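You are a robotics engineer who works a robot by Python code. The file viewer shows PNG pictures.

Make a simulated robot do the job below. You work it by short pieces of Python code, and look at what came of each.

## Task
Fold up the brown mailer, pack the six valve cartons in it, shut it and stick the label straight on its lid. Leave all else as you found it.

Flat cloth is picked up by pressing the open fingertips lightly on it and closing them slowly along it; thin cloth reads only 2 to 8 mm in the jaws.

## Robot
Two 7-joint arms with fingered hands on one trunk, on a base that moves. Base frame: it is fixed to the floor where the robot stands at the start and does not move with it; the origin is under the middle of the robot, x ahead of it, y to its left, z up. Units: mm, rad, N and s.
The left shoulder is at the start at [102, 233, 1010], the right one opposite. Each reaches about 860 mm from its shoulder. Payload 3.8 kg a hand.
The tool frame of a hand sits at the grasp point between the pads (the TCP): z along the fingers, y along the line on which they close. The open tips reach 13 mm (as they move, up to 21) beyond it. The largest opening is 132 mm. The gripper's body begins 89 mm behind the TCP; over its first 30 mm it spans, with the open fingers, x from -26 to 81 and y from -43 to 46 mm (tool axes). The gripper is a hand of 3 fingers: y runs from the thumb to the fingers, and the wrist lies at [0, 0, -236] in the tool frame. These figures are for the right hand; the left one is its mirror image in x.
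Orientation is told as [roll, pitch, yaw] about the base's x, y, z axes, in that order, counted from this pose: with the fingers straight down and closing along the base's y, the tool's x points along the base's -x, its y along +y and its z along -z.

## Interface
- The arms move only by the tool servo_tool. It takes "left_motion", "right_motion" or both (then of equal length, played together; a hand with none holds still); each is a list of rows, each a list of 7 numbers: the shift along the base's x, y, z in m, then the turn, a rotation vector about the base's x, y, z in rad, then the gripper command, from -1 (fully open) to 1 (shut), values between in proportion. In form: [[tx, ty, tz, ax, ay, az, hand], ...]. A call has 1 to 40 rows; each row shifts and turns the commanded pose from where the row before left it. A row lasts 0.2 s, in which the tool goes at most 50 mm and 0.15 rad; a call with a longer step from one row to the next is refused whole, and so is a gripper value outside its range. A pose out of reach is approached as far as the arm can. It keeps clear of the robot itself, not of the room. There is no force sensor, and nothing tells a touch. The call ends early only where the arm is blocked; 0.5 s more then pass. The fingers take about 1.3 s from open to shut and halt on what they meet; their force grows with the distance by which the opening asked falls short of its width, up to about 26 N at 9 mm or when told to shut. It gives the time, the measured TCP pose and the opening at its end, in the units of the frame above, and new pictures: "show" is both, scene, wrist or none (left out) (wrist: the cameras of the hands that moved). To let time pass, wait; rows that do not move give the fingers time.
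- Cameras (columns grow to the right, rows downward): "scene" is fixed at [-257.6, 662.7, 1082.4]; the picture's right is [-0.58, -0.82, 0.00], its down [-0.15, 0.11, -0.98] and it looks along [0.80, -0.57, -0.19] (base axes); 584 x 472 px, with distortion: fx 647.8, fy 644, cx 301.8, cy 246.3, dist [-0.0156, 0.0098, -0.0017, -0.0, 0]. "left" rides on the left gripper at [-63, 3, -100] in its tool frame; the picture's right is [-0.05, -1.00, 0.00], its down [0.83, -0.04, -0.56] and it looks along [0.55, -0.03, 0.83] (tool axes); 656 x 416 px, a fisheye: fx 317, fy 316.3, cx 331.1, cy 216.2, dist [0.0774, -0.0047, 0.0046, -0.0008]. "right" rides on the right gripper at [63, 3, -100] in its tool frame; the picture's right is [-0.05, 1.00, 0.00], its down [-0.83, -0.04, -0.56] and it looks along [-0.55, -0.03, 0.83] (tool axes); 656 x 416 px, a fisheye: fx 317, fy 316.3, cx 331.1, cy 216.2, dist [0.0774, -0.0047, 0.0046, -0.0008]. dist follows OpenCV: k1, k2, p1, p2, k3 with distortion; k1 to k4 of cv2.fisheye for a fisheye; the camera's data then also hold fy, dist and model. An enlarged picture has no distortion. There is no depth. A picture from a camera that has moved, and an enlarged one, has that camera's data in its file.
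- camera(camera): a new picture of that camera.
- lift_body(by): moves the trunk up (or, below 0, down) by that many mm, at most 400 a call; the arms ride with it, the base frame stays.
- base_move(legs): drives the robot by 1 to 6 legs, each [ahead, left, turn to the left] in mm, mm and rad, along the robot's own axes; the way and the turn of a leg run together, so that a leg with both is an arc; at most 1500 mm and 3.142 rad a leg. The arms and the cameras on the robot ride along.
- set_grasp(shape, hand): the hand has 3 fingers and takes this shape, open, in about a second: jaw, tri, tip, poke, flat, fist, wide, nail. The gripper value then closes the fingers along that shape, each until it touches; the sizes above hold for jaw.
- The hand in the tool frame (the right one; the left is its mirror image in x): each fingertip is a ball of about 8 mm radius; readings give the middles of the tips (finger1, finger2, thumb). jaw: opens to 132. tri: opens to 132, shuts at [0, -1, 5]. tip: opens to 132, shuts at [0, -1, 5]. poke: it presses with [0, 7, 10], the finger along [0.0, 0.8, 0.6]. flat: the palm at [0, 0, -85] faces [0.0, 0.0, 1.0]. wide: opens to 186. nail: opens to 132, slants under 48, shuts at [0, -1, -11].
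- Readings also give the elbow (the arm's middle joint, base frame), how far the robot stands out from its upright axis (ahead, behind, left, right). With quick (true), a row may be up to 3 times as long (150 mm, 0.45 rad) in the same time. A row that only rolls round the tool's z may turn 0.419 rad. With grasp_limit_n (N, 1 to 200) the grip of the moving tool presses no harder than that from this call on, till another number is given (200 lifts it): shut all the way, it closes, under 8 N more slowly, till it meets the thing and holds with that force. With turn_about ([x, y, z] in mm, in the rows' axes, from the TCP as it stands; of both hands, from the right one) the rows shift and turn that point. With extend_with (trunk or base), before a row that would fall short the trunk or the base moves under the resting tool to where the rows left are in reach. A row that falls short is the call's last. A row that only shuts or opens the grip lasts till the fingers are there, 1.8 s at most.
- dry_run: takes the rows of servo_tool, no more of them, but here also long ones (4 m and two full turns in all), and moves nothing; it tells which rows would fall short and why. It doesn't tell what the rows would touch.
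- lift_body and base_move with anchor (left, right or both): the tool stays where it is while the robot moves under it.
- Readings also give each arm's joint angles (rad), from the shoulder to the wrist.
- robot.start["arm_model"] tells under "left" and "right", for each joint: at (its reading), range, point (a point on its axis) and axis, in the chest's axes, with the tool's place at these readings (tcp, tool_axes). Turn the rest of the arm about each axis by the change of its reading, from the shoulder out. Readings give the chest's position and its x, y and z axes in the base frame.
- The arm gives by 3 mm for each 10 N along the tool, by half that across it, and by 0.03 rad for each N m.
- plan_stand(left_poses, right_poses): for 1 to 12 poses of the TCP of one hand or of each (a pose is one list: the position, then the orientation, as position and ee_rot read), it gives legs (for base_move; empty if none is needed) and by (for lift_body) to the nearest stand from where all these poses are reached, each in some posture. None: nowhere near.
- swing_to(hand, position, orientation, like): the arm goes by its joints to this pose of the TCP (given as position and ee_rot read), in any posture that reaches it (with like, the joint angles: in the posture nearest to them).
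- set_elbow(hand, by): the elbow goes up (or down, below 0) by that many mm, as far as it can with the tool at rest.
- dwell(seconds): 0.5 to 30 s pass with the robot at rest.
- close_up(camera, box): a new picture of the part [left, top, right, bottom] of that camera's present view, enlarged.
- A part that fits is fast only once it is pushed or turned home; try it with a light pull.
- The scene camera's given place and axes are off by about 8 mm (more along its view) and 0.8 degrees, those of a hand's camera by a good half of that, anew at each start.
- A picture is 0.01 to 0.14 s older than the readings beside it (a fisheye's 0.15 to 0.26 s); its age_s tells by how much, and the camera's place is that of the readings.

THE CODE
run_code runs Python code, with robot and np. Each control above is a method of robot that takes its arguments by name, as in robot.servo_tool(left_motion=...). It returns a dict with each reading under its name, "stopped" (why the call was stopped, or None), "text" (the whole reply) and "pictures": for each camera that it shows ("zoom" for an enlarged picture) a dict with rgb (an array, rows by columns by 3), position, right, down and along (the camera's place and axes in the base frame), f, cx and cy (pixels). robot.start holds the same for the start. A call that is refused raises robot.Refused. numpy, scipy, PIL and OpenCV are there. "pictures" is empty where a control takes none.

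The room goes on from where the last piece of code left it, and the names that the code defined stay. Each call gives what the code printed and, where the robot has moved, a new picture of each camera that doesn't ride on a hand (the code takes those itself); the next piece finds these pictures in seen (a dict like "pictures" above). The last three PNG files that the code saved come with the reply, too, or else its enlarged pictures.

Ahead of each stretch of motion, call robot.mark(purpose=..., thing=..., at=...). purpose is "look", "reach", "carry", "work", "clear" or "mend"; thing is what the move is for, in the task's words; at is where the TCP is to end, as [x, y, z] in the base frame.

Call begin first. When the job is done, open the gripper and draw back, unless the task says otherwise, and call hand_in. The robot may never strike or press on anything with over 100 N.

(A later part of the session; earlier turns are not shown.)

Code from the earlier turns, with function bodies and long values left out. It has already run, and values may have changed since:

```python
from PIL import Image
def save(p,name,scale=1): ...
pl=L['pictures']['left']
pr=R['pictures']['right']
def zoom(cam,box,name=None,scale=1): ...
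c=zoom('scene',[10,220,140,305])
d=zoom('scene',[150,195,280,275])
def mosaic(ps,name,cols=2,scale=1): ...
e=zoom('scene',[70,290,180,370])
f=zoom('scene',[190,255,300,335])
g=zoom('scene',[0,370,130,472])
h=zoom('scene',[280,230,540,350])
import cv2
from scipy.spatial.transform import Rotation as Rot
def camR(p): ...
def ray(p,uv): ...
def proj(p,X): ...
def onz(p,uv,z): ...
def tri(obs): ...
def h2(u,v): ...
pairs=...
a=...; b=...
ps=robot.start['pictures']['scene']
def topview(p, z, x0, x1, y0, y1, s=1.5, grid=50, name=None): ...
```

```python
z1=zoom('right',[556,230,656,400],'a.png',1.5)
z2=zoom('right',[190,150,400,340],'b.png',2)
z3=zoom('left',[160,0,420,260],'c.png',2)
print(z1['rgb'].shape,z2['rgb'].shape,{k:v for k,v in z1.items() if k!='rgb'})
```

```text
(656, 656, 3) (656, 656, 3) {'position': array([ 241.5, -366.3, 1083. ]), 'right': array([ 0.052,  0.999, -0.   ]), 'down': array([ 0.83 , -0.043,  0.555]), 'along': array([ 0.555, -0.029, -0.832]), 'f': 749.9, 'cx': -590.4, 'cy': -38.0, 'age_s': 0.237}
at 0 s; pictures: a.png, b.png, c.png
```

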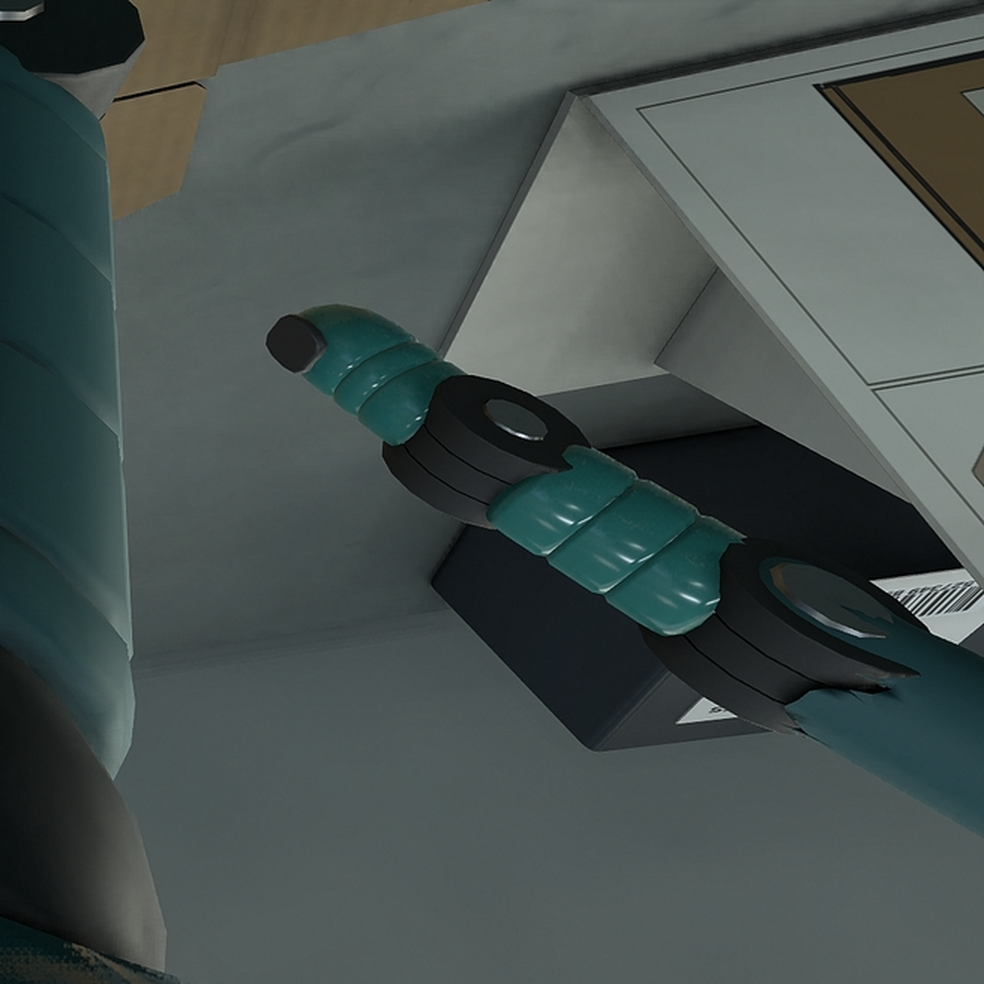

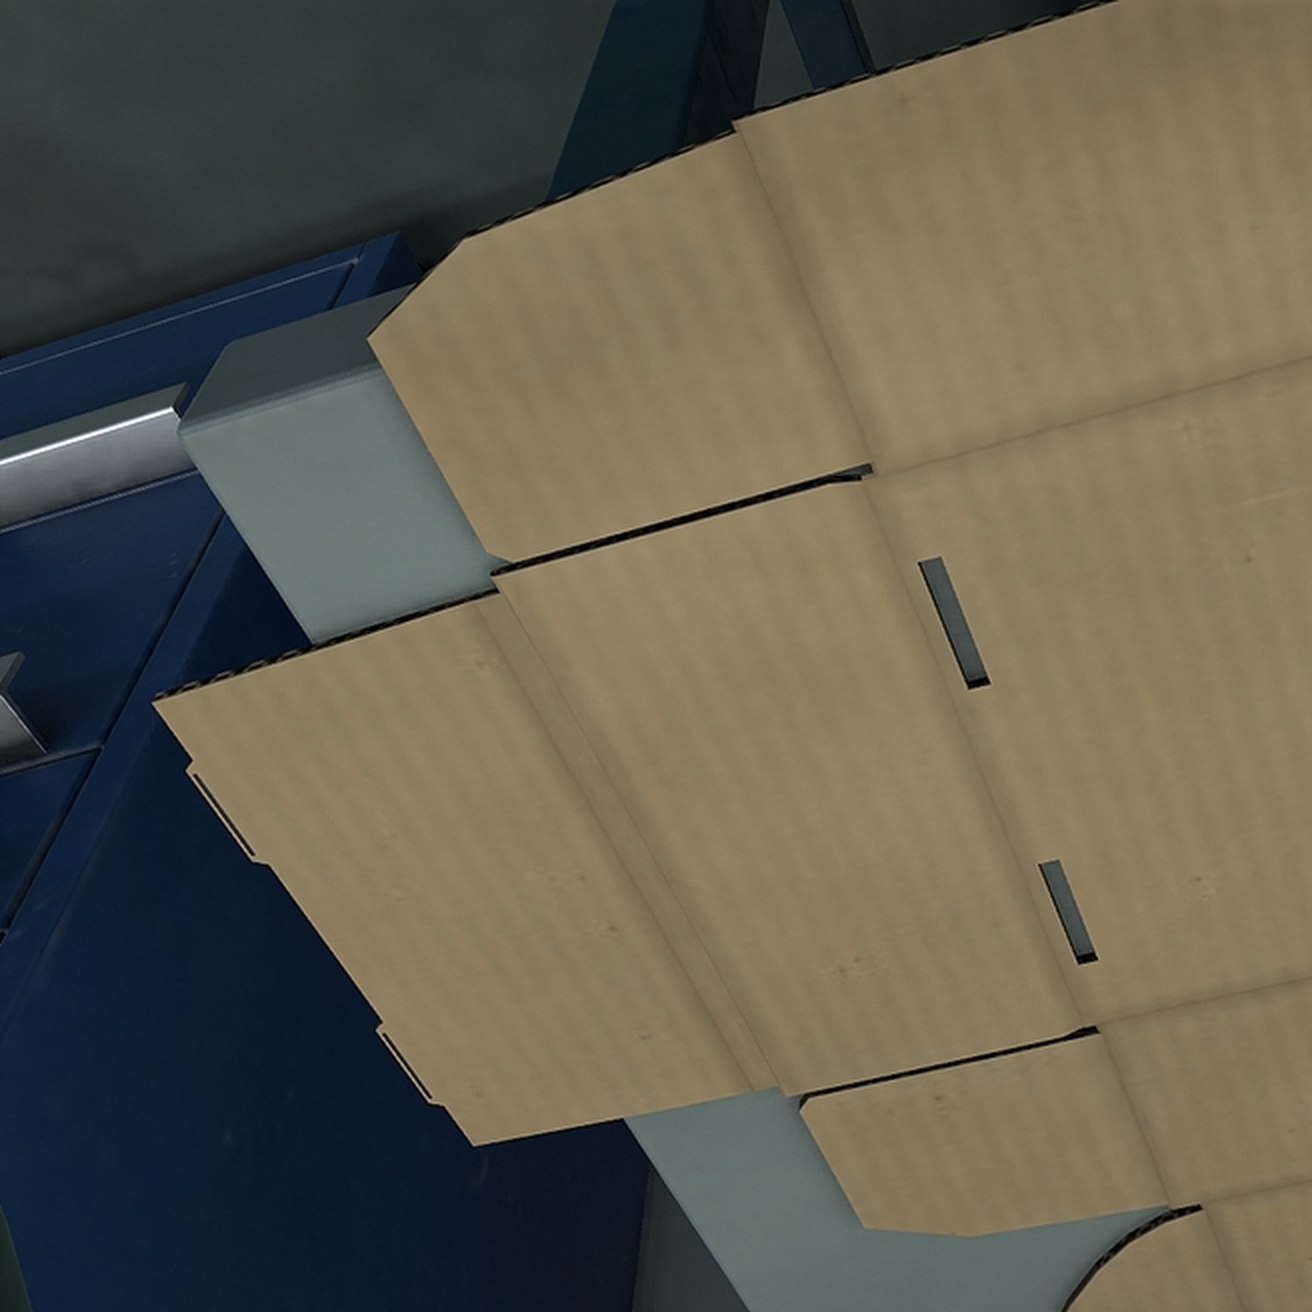

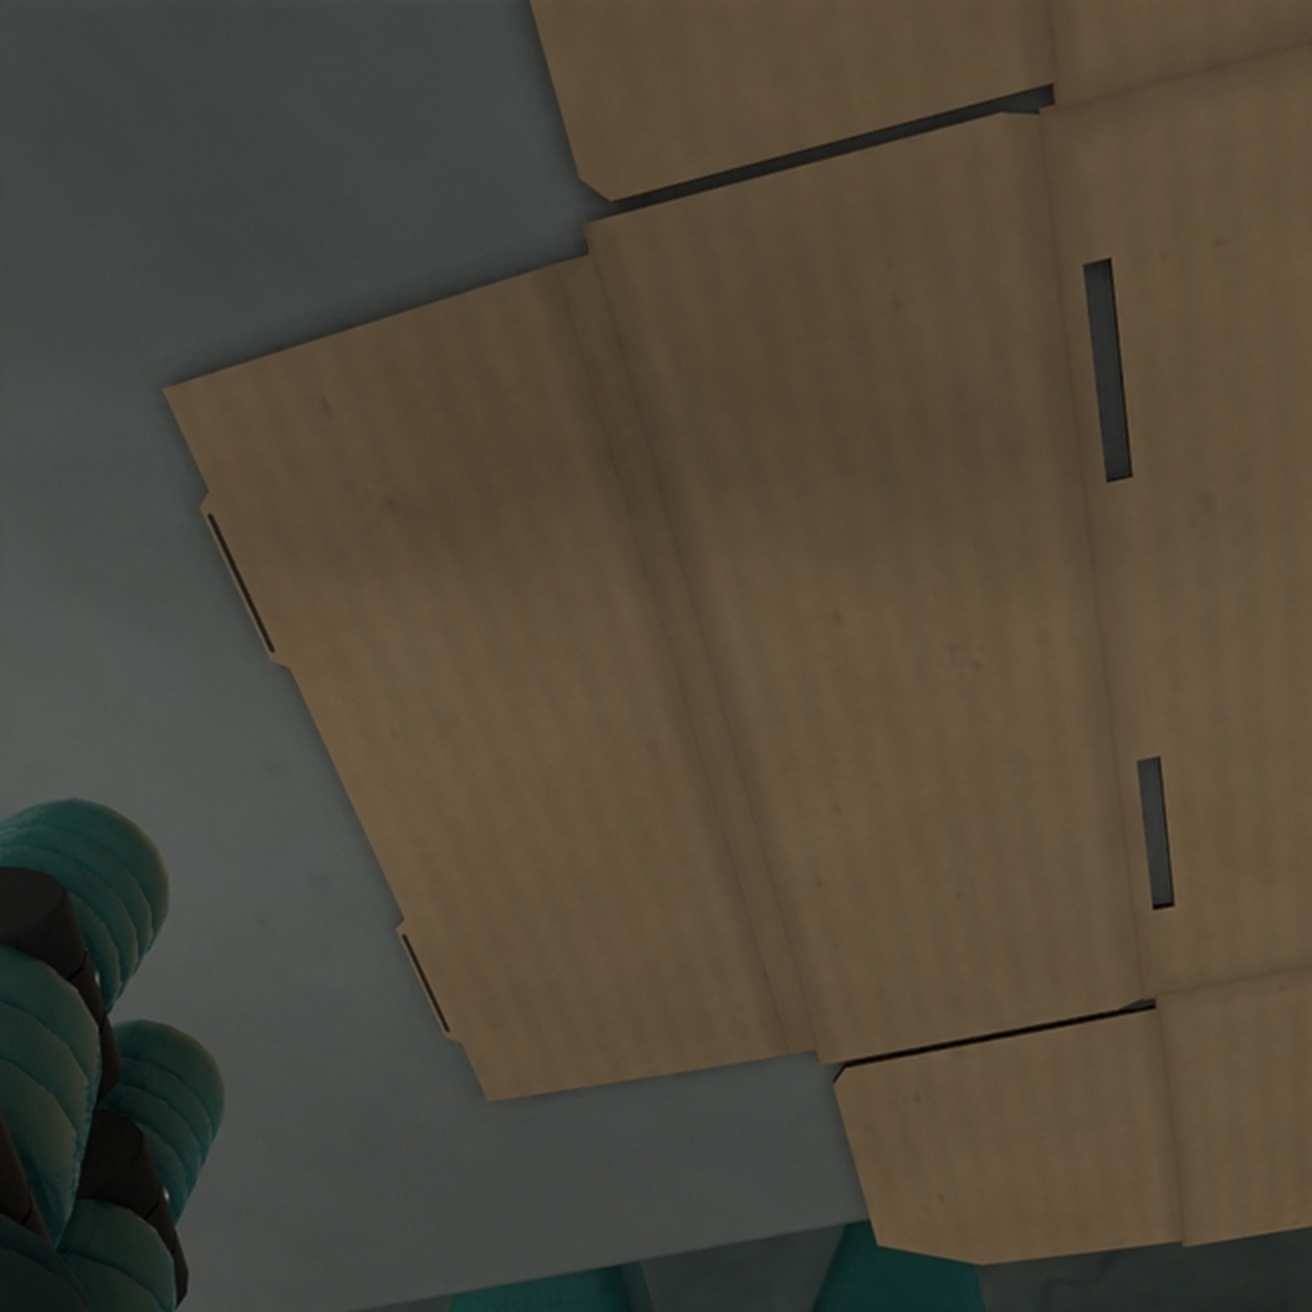

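```python
def s2(u,v,s=2): return np.array([(u+.5)/s-.5,(v+.5)/s-.5])
A=onz(z2,[s2(*q) for q in [(735,121),(872,474),(1100,1026),(1170,1207),(371,338),(463,240),(491,574),(786,1095),(154,703),(474,1145),(930,560),(980,686),(1050,861),(1088,962),(800,1110),(864,1227),(181,432),(748,1310),(381,366),(476,600),(498,595)]],796)
B=onz(z3,[s2(*q) for q in [(1184,1245),(1156,1000),(1053,106),(836,1080),(877,1245),(820,1063),(583,225),(490,1100),(163,389),(1163,908),(1149,758),(1119,480),(1098,261),(580,180),(350,1311),(868,1220)]],796)
th=np.radians(15.2)
def toT(X,th=th,o=np.array([0,0,0.])):
    c,s=np.cos(th),np.sin(th);X=np.asarray(X,float)-o
    return X@np.array([[c,-s,0],[s,c,0],[0,0,1]])
print(np.c_[A,toT(A)][:,[0,1,3,4]]);print(np.c_[B,toT(B)][:,[0,1,3,4]])
def topT(p,z,u0,u1,v0,v1,s=1.5,grid=50,name=None,th=th,o=np.array([0,0,0.])):
    c,s_=np.cos(th),np.sin(th);Rz=np.array([[c,-s_,0],[s_,c,0],[0,0,1]])
    q=dict(p)
    q['position']=(p['position']-o)@Rz
    for k in ('right','down','along'): q[k]=p[k]@Rz
    return topview(q,z,u0,u1,v0,v1,s,grid,name)
topT(pr,796,200,850,-680,-20,2,name='a.png');
```

```text
[[ 361.756 -399.411  244.379 -480.287]
 [ 434.256 -380.675  319.255 -481.215]
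 [ 594.981 -335.915  486.093 -480.161]
 [ 666.995 -317.074  560.528 -480.861]
 [ 399.971 -469.265  262.942 -557.717]
 [ 381.356 -449.07   250.274 -533.348]
 [ 454.018 -456.955  318.326 -560.007]
 [ 616.616 -412.631  486.857 -559.865]
 [ 483.524 -532.462  327.003 -640.61 ]
 [ 632.097 -492.663  480.813 -641.157]
 [ 455.107 -370.538  342.035 -476.9  ]
 [ 487.857 -361.614  375.978 -476.874]
 [ 539.2   -347.503  429.226 -476.718]
 [ 572.457 -338.908  463.573 -477.144]
 [ 622.568 -409.668  493.378 -558.567]
 [ 671.486 -396.833  543.95  -559.006]
 [ 418.071 -508.956  270.003 -600.764]
 [ 707.565 -430.835  569.852 -601.278]
 [ 405.872 -468.684  268.79  -558.703]
 [ 460.279 -461.064  323.291 -565.614]
 [ 459.263 -456.48   323.512 -560.924]]
[[ 288.749 -146.197  240.317 -216.789]
 [ 359.683 -126.892  313.83  -216.758]
 [ 519.166  -83.354  479.149 -216.558]
 [ 334.409  -54.777  308.349 -140.539]
 [ 284.671  -66.98   257.151 -139.274]
 [ 338.927  -50.871  313.732 -137.955]
 [ 499.509   -7.473  480.075 -138.177]
 [ 324.489   27.695  320.399  -58.351]
 [ 471.683   68.056  473.026  -57.995]
 [ 382.372 -124.588  336.33  -220.483]
 [ 415.231 -116.044  370.28  -220.854]
 [ 466.042 -102.085  422.973 -220.705]
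 [ 499.019  -93.473  457.054 -221.041]
 [ 505.584   -7.439  485.946 -139.737]
 [ 254.701   72.82   264.883    3.493]
 [ 292.74   -64.282  265.644 -138.786]]
at 0 s; pictures: a.png
```

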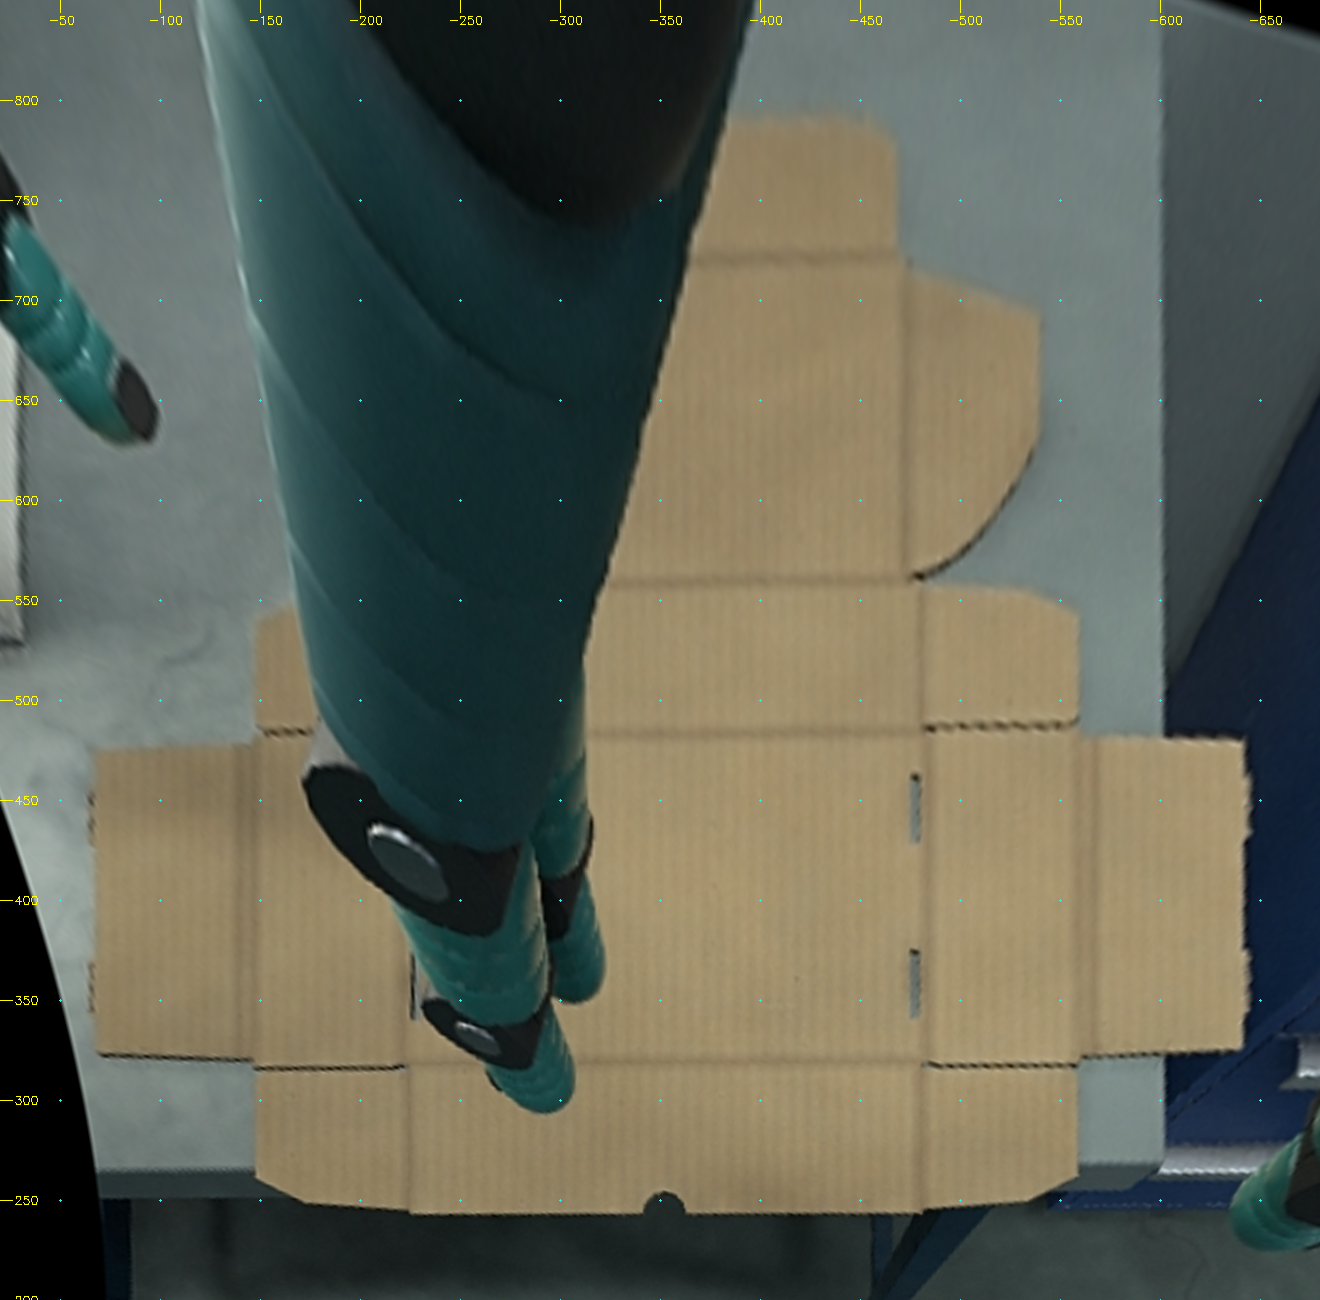

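```python
R0=np.diag([-1.,1,-1])
def eul2R(e): return Rot.from_euler('xyz',e).as_matrix()@R0
def R2eul(R): return Rot.from_matrix(R@R0.T).as_euler('xyz')
st=robot.start
def toolcam(p,st,h):
    R=eul2R(st[h+'_ee_rot']);t=np.array(st[h+'_position'])
    q=dict(p);q['position']=R.T@(p['position']-t)
    for k in ('right','down','along'): q[k]=R.T@p[k]
    return q
def planeview(p,o,a,b,ar,br,s=4,grid=10,name=None,lab=20):
    # image right = a, image up = b
    o,a,b=map(lambda v:np.array(v,float),(o,a,b))
    W=int((ar[1]-ar[0])*s);H=int((br[1]-br[0])*s)
    A,B=np.meshgrid(ar[0]+(np.arange(W)+.5)/s,br[1]-(np.arange(H)+.5)/s)
    uv=proj(p,o+A.reshape(-1,1)*a+B.reshape(-1,1)*b).astype(np.float32)
    im=np.ascontiguousarray(cv2.remap(p['rgb'].astype(np.uint8),uv[:,0].reshape(H,W),uv[:,1].reshape(H,W),cv2.INTER_CUBIC))
    if grid:
        for x in np.arange(np.ceil(ar[0]/grid)*grid,ar[1],grid):
            c=int((x-ar[0])*s)
            if x%lab==0: cv2.putText(im,str(int(x)),(c-10,12),0,0.4,(255,255,0),1)
            for y in np.arange(np.ceil(br[0]/grid)*grid,br[1],grid):
                cv2.circle(im,(c,int((br[1]-y)*s)),1,(0,255,255) if (x%lab or y%lab) else (255,255,0),-1)
        for y in np.arange(np.ceil(br[0]/lab)*lab,br[1],lab):
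            cv2.putText(im,str(int(y)),(2,int((br[1]-y)*s)+4),0,0.4,(255,255,0),1)
    if name: Image.fromarray(im).save(name)
    return im
q=toolcam(pr,st,'right');print(q['position'])
i1=planeview(q,[0,0,0],[0,1,0],[0,0,-1],(-110,0),(-30,130),5)
i2=planeview(q,[12,0,0],[0,1,0],[0,0,-1],(0,110),(-30,130),5)
mosaic([i1,i2],'a.png')
AM=st['arm_model']
def fk_chest(h,qj):
    m=AM[h];T=np.eye(4);pts=[]
    for i in range(7):
        ax=np.array(m['axis'][i]);ax/=np.linalg.norm(ax);pt=np.array(m['point'][i])
        pts.append((T[:3,:3]@pt+T[:3,3],T[:3,:3]@ax))
        Ri=Rot.from_rotvec(ax*(qj[i]-m['at'][i])).as_matrix()
        Ti=np.eye(4);Ti[:3,:3]=Ri;Ti[:3,3]=pt-Ri@pt
        T=T@Ti
    return T[:3,:3]@np.array(m['tcp'])+T[:3,3],T[:3,:3]@np.array(m['tool_axes']).T,pts
C=np.array(st['chest axes']).T;c0=np.array(st['chest position'])
for h in ('left','right'):
    p,R,pts=fk_chest(h,st[h+'_joint angles'])
    print(C@p+c0,C@R,[C@a+c0 for a,b in pts])
```

```text
[  62.6    2.5 -102.7]
[434.88  -59.727 955.841] [[-1.  0. -0.]
 [ 0.  1. -0.]
 [ 0. -0. -1.]] [array([ 71.966, 174.6  , 990.35 ]), array([ 102.22 ,  233.498, 1009.736]), array([ 196.801,  237.518, 1029.412]), array([ 416.665,  219.03 , 1085.352]), array([ 442.242,  130.585, 1123.618]), array([ 434.958,  -59.731, 1192.173]), array([ 434.967,  -59.73 , 1137.134])]
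[ 303.226 -367.984  980.235] [[-1.     0.    -0.   ]
 [ 0.     1.    -0.001]
 [ 0.    -0.001 -1.   ]] [array([  71.966, -173.2  ,  990.35 ]), array([  66.708, -241.8  ,  995.125]), array([  74.46 , -336.493, 1013.589]), array([ 114.845, -551.864, 1075.231]), array([ 184.739, -507.285, 1130.616]), array([ 303.308, -367.655, 1216.674]), array([ 303.277, -367.708, 1161.635])]
at 0 s; pictures: a.png
```

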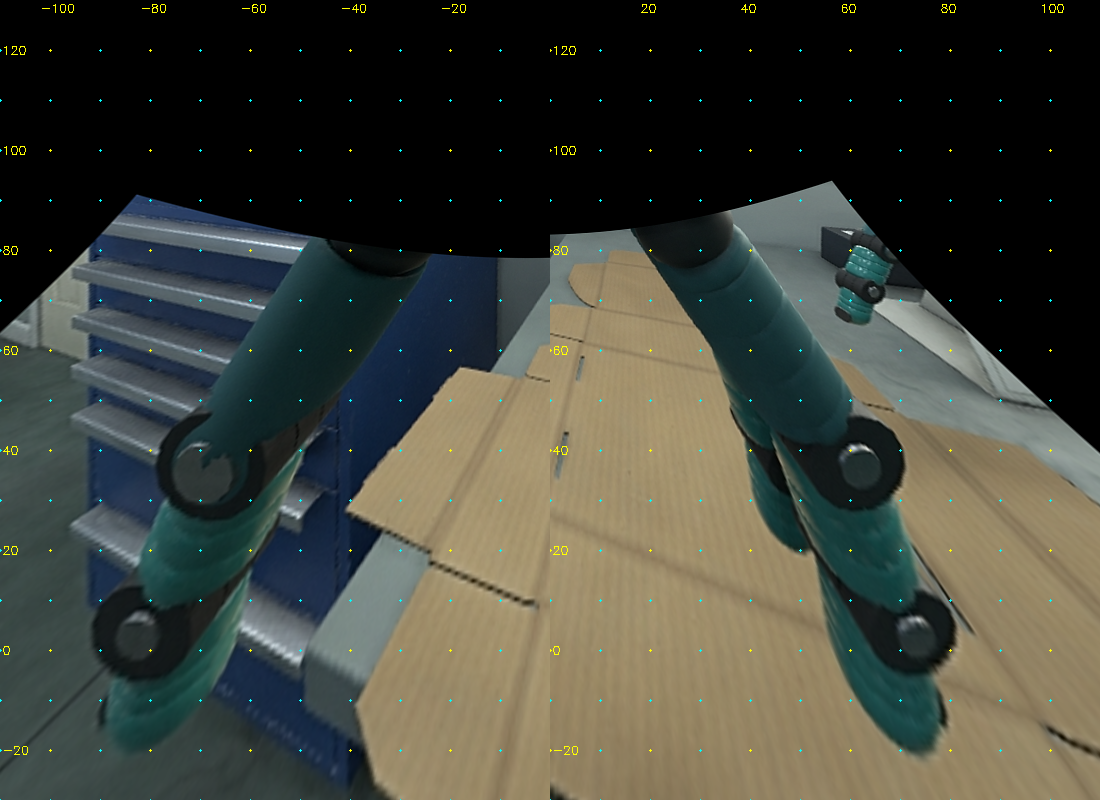

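```python
def tipsW(st,h):
    R=eul2R(st[h+'_ee_rot']);return np.array(st[h+'_fingertips'])@R.T+np.array(st[h+'_position'])
def drawballs(p,Xs,r=8,scale=2,im=None,col=(255,0,0)):
    if im is None: im=cv2.resize(p['rgb'].astype(np.uint8),None,fx=scale,fy=scale,interpolation=cv2.INTER_CUBIC)
    for X in Xs:
        d=X-p['position'];d/=np.linalg.norm(d);a=np.cross(d,[0.3,0.5,0.1]);a/=np.linalg.norm(a);b=np.cross(d,a)
        t=np.linspace(0,2*np.pi,30)[:,None]
        uv=(proj(p,X+r*(np.cos(t)*a+np.sin(t)*b))+.5)*scale-.5
        if np.abs(uv).max()<1e4: cv2.polylines(im,[np.round(uv).astype(np.int32)],True,col,1)
    return im
T=np.r_[tipsW(st,'left'),tipsW(st,'right')]
Image.fromarray(drawballs(pr,T)).save('a.png');Image.fromarray(drawballs(pl,T)).save('b.png')
```

```text
at 0 s; pictures: a.png, b.png
```

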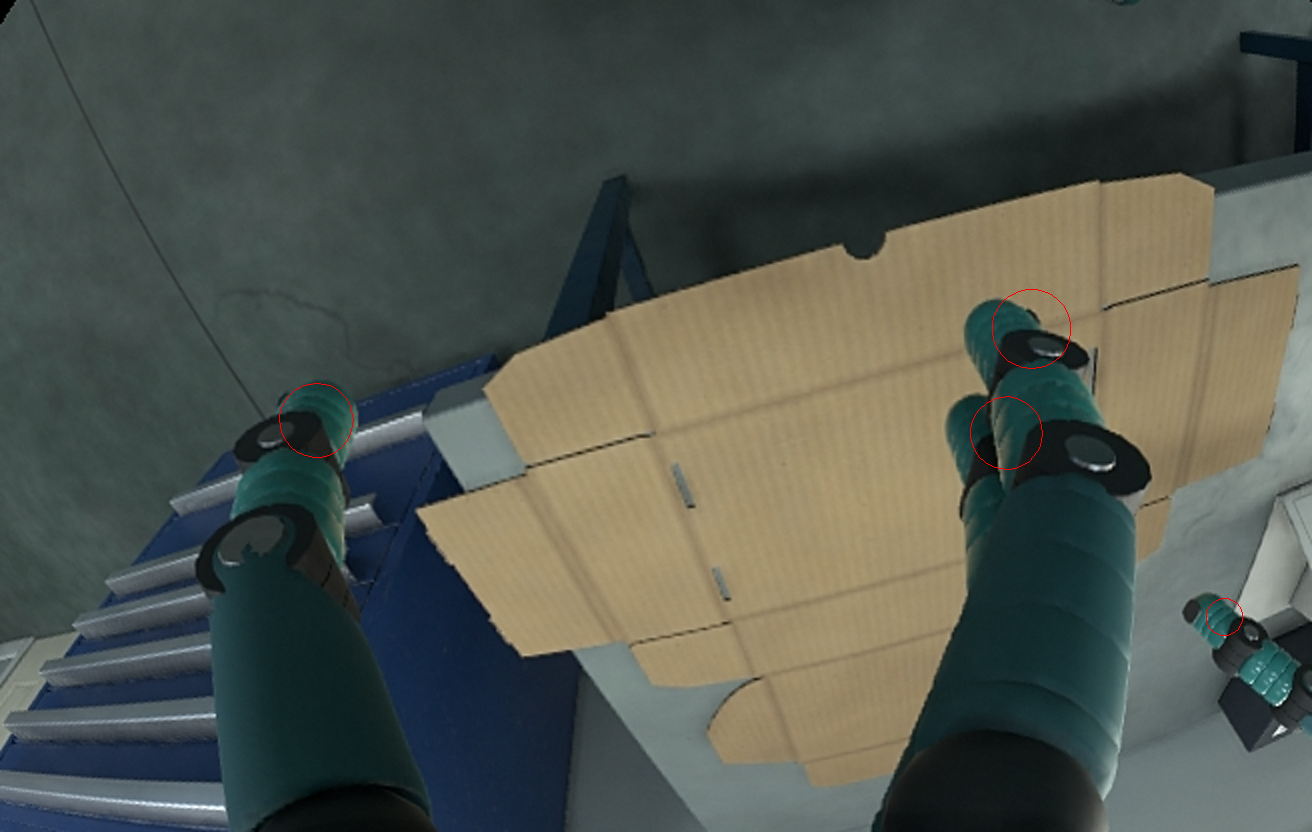

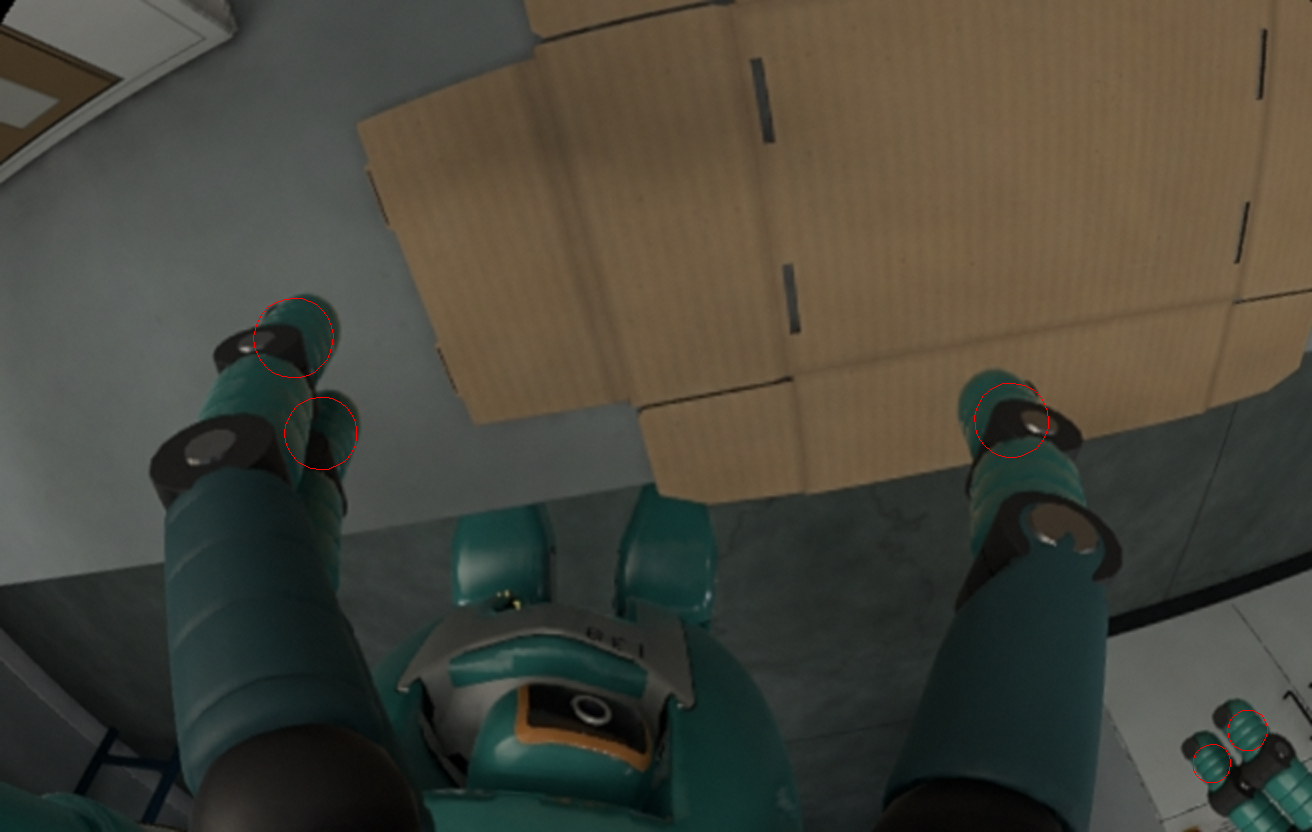

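```python
# cabinet floor corner, table leg foot
for n,uv in [('cab floor FL',(492,355)),('cab floor L',(588,672)),('leg',(622,177)),('leg2',(1241,35))]:
    print(n,toT(onz(pr,h2(*uv),0)))
# board corner
print('board BR',toT(onz(z1,s2(569,91,1.5),793)),toT(onz(pl,h2(238,32),793)),'foot back',toT(onz(z1,s2(440,358,1.5),793)),toT(onz(z1,s2(655,365,1.5),793)))
print('label stand',toT(onz(z1,s2(430,582,1.5),793)),toT(onz(z1,s2(760,425,1.5),793)),'table back',toT(onz(z1,s2(135,665,1.5),793)))
b0=onz(z1,s2(430,582,1.5),793)[0]
d=ray(z1,s2(597,750,1.5))[0];t=np.linalg.norm((b0-z1['position'])[:2])/np.linalg.norm(d[:2]);print('stand top',toT(z1['position']+d*t))
print('scene: board BR',toT(onz(ps,(310,309),793)),'BL',toT(onz(ps,(50,404),793)))
zz=zoom('right',[0,160,300,416],'a.png',1.6)
zz2=zoom('scene',[300,0,584,260],'b.png',1.6)
```

```text
cab floor FL [[ 547.75  -900.603    0.   ]]
cab floor L [[ 1551.321 -1110.835     0.   ]]
leg [[ 312.212 -546.504    0.   ]]
leg2 [[307.211 671.24    0.   ]]
board BR [[532.551 -27.    793.   ]] [[529.751 -17.666 793.   ]] foot back [[685.847 -23.916 793.   ]] [[718.891  61.884 793.   ]]
label stand [[890.114  26.432 793.   ]] [[782.679 122.244 793.   ]] table back [[940.713 -98.913 793.   ]]
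stand top [888.911  28.469 866.465]
scene: board BR [[543.977 -61.942 793.   ]] BL [[530.719 387.73  793.   ]]
at 0 s; pictures: a.png, b.png
```

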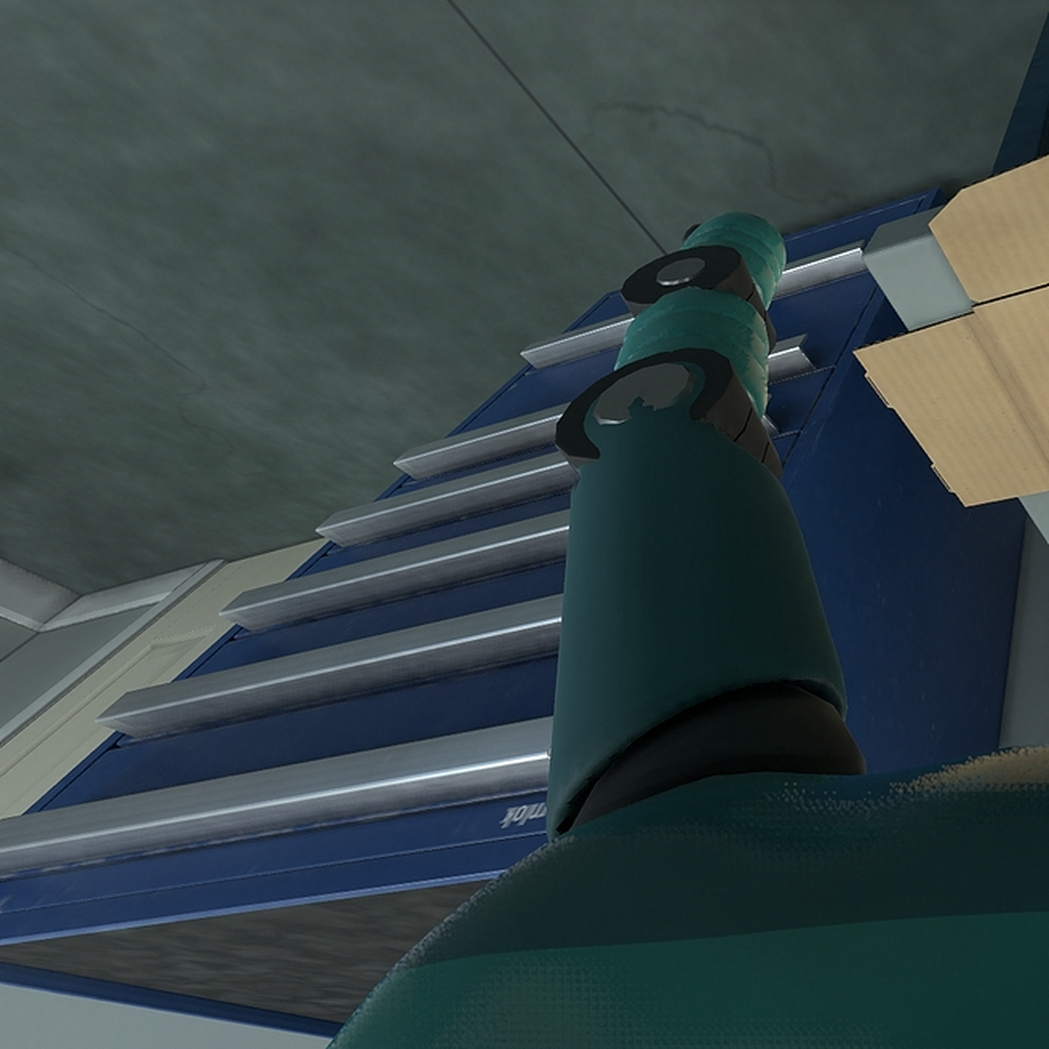

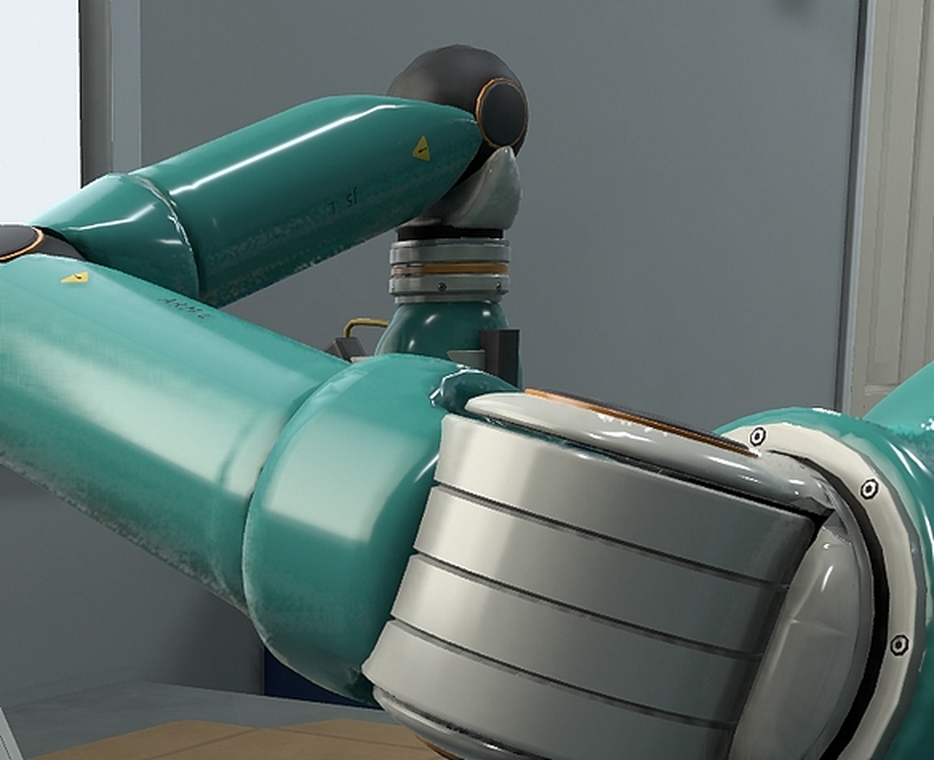

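```python
TH=np.radians(15.2)
RT=Rot.from_euler('z',TH).as_matrix()   # table axes in base frame
def T2B(p): return np.asarray(p,float)@RT.T
def B2T(p): return np.asarray(p,float)@RT
S=dict(robot.start)
def upd(r):
    global S
    S.update({k:v for k,v in r.items() if k not in('pictures','text')})
    return r
def meas(h): return B2T(S[h+'_position']),RT.T@eul2R(S[h+'_ee_rot'])
def status():
    for h in('left','right'):
        p,R=meas(h);print(h,'T',p.round(1),'z',R[:,2].round(2),'y',R[:,1].round(2),'open',S[h+'_opening'],'q',S[h+'_joint angles'],'elbT',B2T(S[h+'_elbow']).round())
    print('t',S['t'],'stopped',S['stopped'],'robot',S['robot x, y, heading'],'chestT',B2T(S['chest position']).round())
goal=T2B([-80,-440,0])
robot.mark(purpose='reach',thing='brown mailer',at=T2B([405,-304,810]).tolist())
r=upd(robot.lift_body(by=120));print(r['text'])
x,y,hd=S['robot x, y, heading'];d=Rot.from_euler('z',-hd).as_matrix()@(goal-[x,y,0]);dth=TH-hd
# arc leg: body-frame way for a constant twist
V=np.array([[np.sin(dth),-(1-np.cos(dth))],[1-np.cos(dth),np.sin(dth)]])/dth
w=np.linalg.solve(V,d[:2]);print(d,w,dth)
```

```text
t: 2.0
left_position: [435.8, -60.4, 1075.3]
left_ee_rot: [0.002, 0.002, 0.001]
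left_opening: 132.0
left_shape: jaw
left_fingertips: [[-12.2, 74.3, 4.0], [11.6, 74.5, 5.2], [-0.5, -75.0, 3.5]]
left_joint angles: [2.143, 0.51, -1.049, 1.468, -1.354, 1.869, -0.079]
left_elbow: [383.2, 219.0, 1215.8]
right_position: [304.3, -368.3, 1100.0]
right_ee_rot: [0.001, 0.003, -0.002]
right_opening: 131.9
right_shape: jaw
right_fingertips: [[12.2, 73.9, 4.9], [-12.9, 74.2, 4.7], [-0.9, -75.5, 3.4]]
right_joint angles: [-0.021, 1.845, 1.028, 2.08, -1.004, 1.953, 2.377]
right_elbow: [97.0, -547.1, 1211.2]
trunk travel left (down, up): [-420.0, 62.0]
robot x, y, heading: [1.5, -0.1, -0.003]
stands out: [524.0, 280.0, 305.0, 619.0]
chest position: [28.0, 0.2, 1120.6]
chest axes: [[0.9325, 0.0001, -0.3612], [0.0, 1.0, 0.0001], [0.3612, -0.0001, 0.9325]]
[  37.998 -445.37     0.   ] [ -21.974 -447.793] 0.2682900463031381
at 2 s; pictures: scene
```

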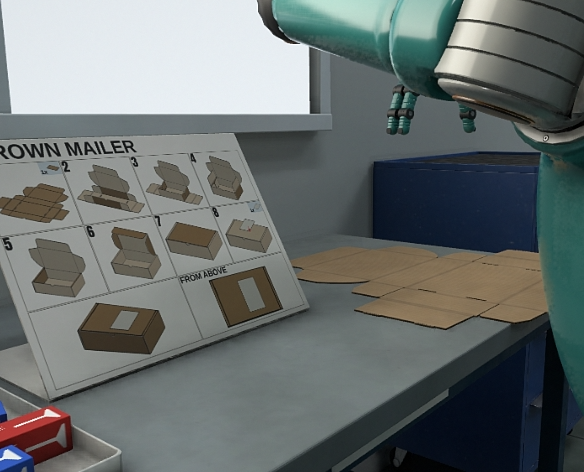

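```python
LOG=[]
def cam(c):
    p=robot.camera(camera=c)['pictures'][c];p=dict(p);p['cam']=c;p['S']=dict(S);return p
def zoom(c,box,name=None,scale=1):
    z=dict(robot.close_up(camera=c,box=[int(b) for b in box])['pictures']['zoom']);z['cam']=c;z['S']=dict(S)
    if name: save(z,name,scale)
    return z
for p_,c_ in((pl,'left'),(pr,'right'),(z1,'right'),(z2,'right'),(z3,'left')): p_['cam']=c_;p_['S']=dict(robot.start)
pl1=cam('left');pr1=cam('right');ps1=cam('scene')
mosaic([pl1,pr1],'a.png',1,1.8)
zl1=zoom('left',[200,0,640,260]);zr1=zoom('right',[200,80,420,380]);zs1=zoom('scene',[285,220,565,340],'c.png',2)
zr1b=zoom('right',[540,230,656,416],'b.png',1.5)
```

```text
at 2 s; pictures: a.png, c.png, b.png
```

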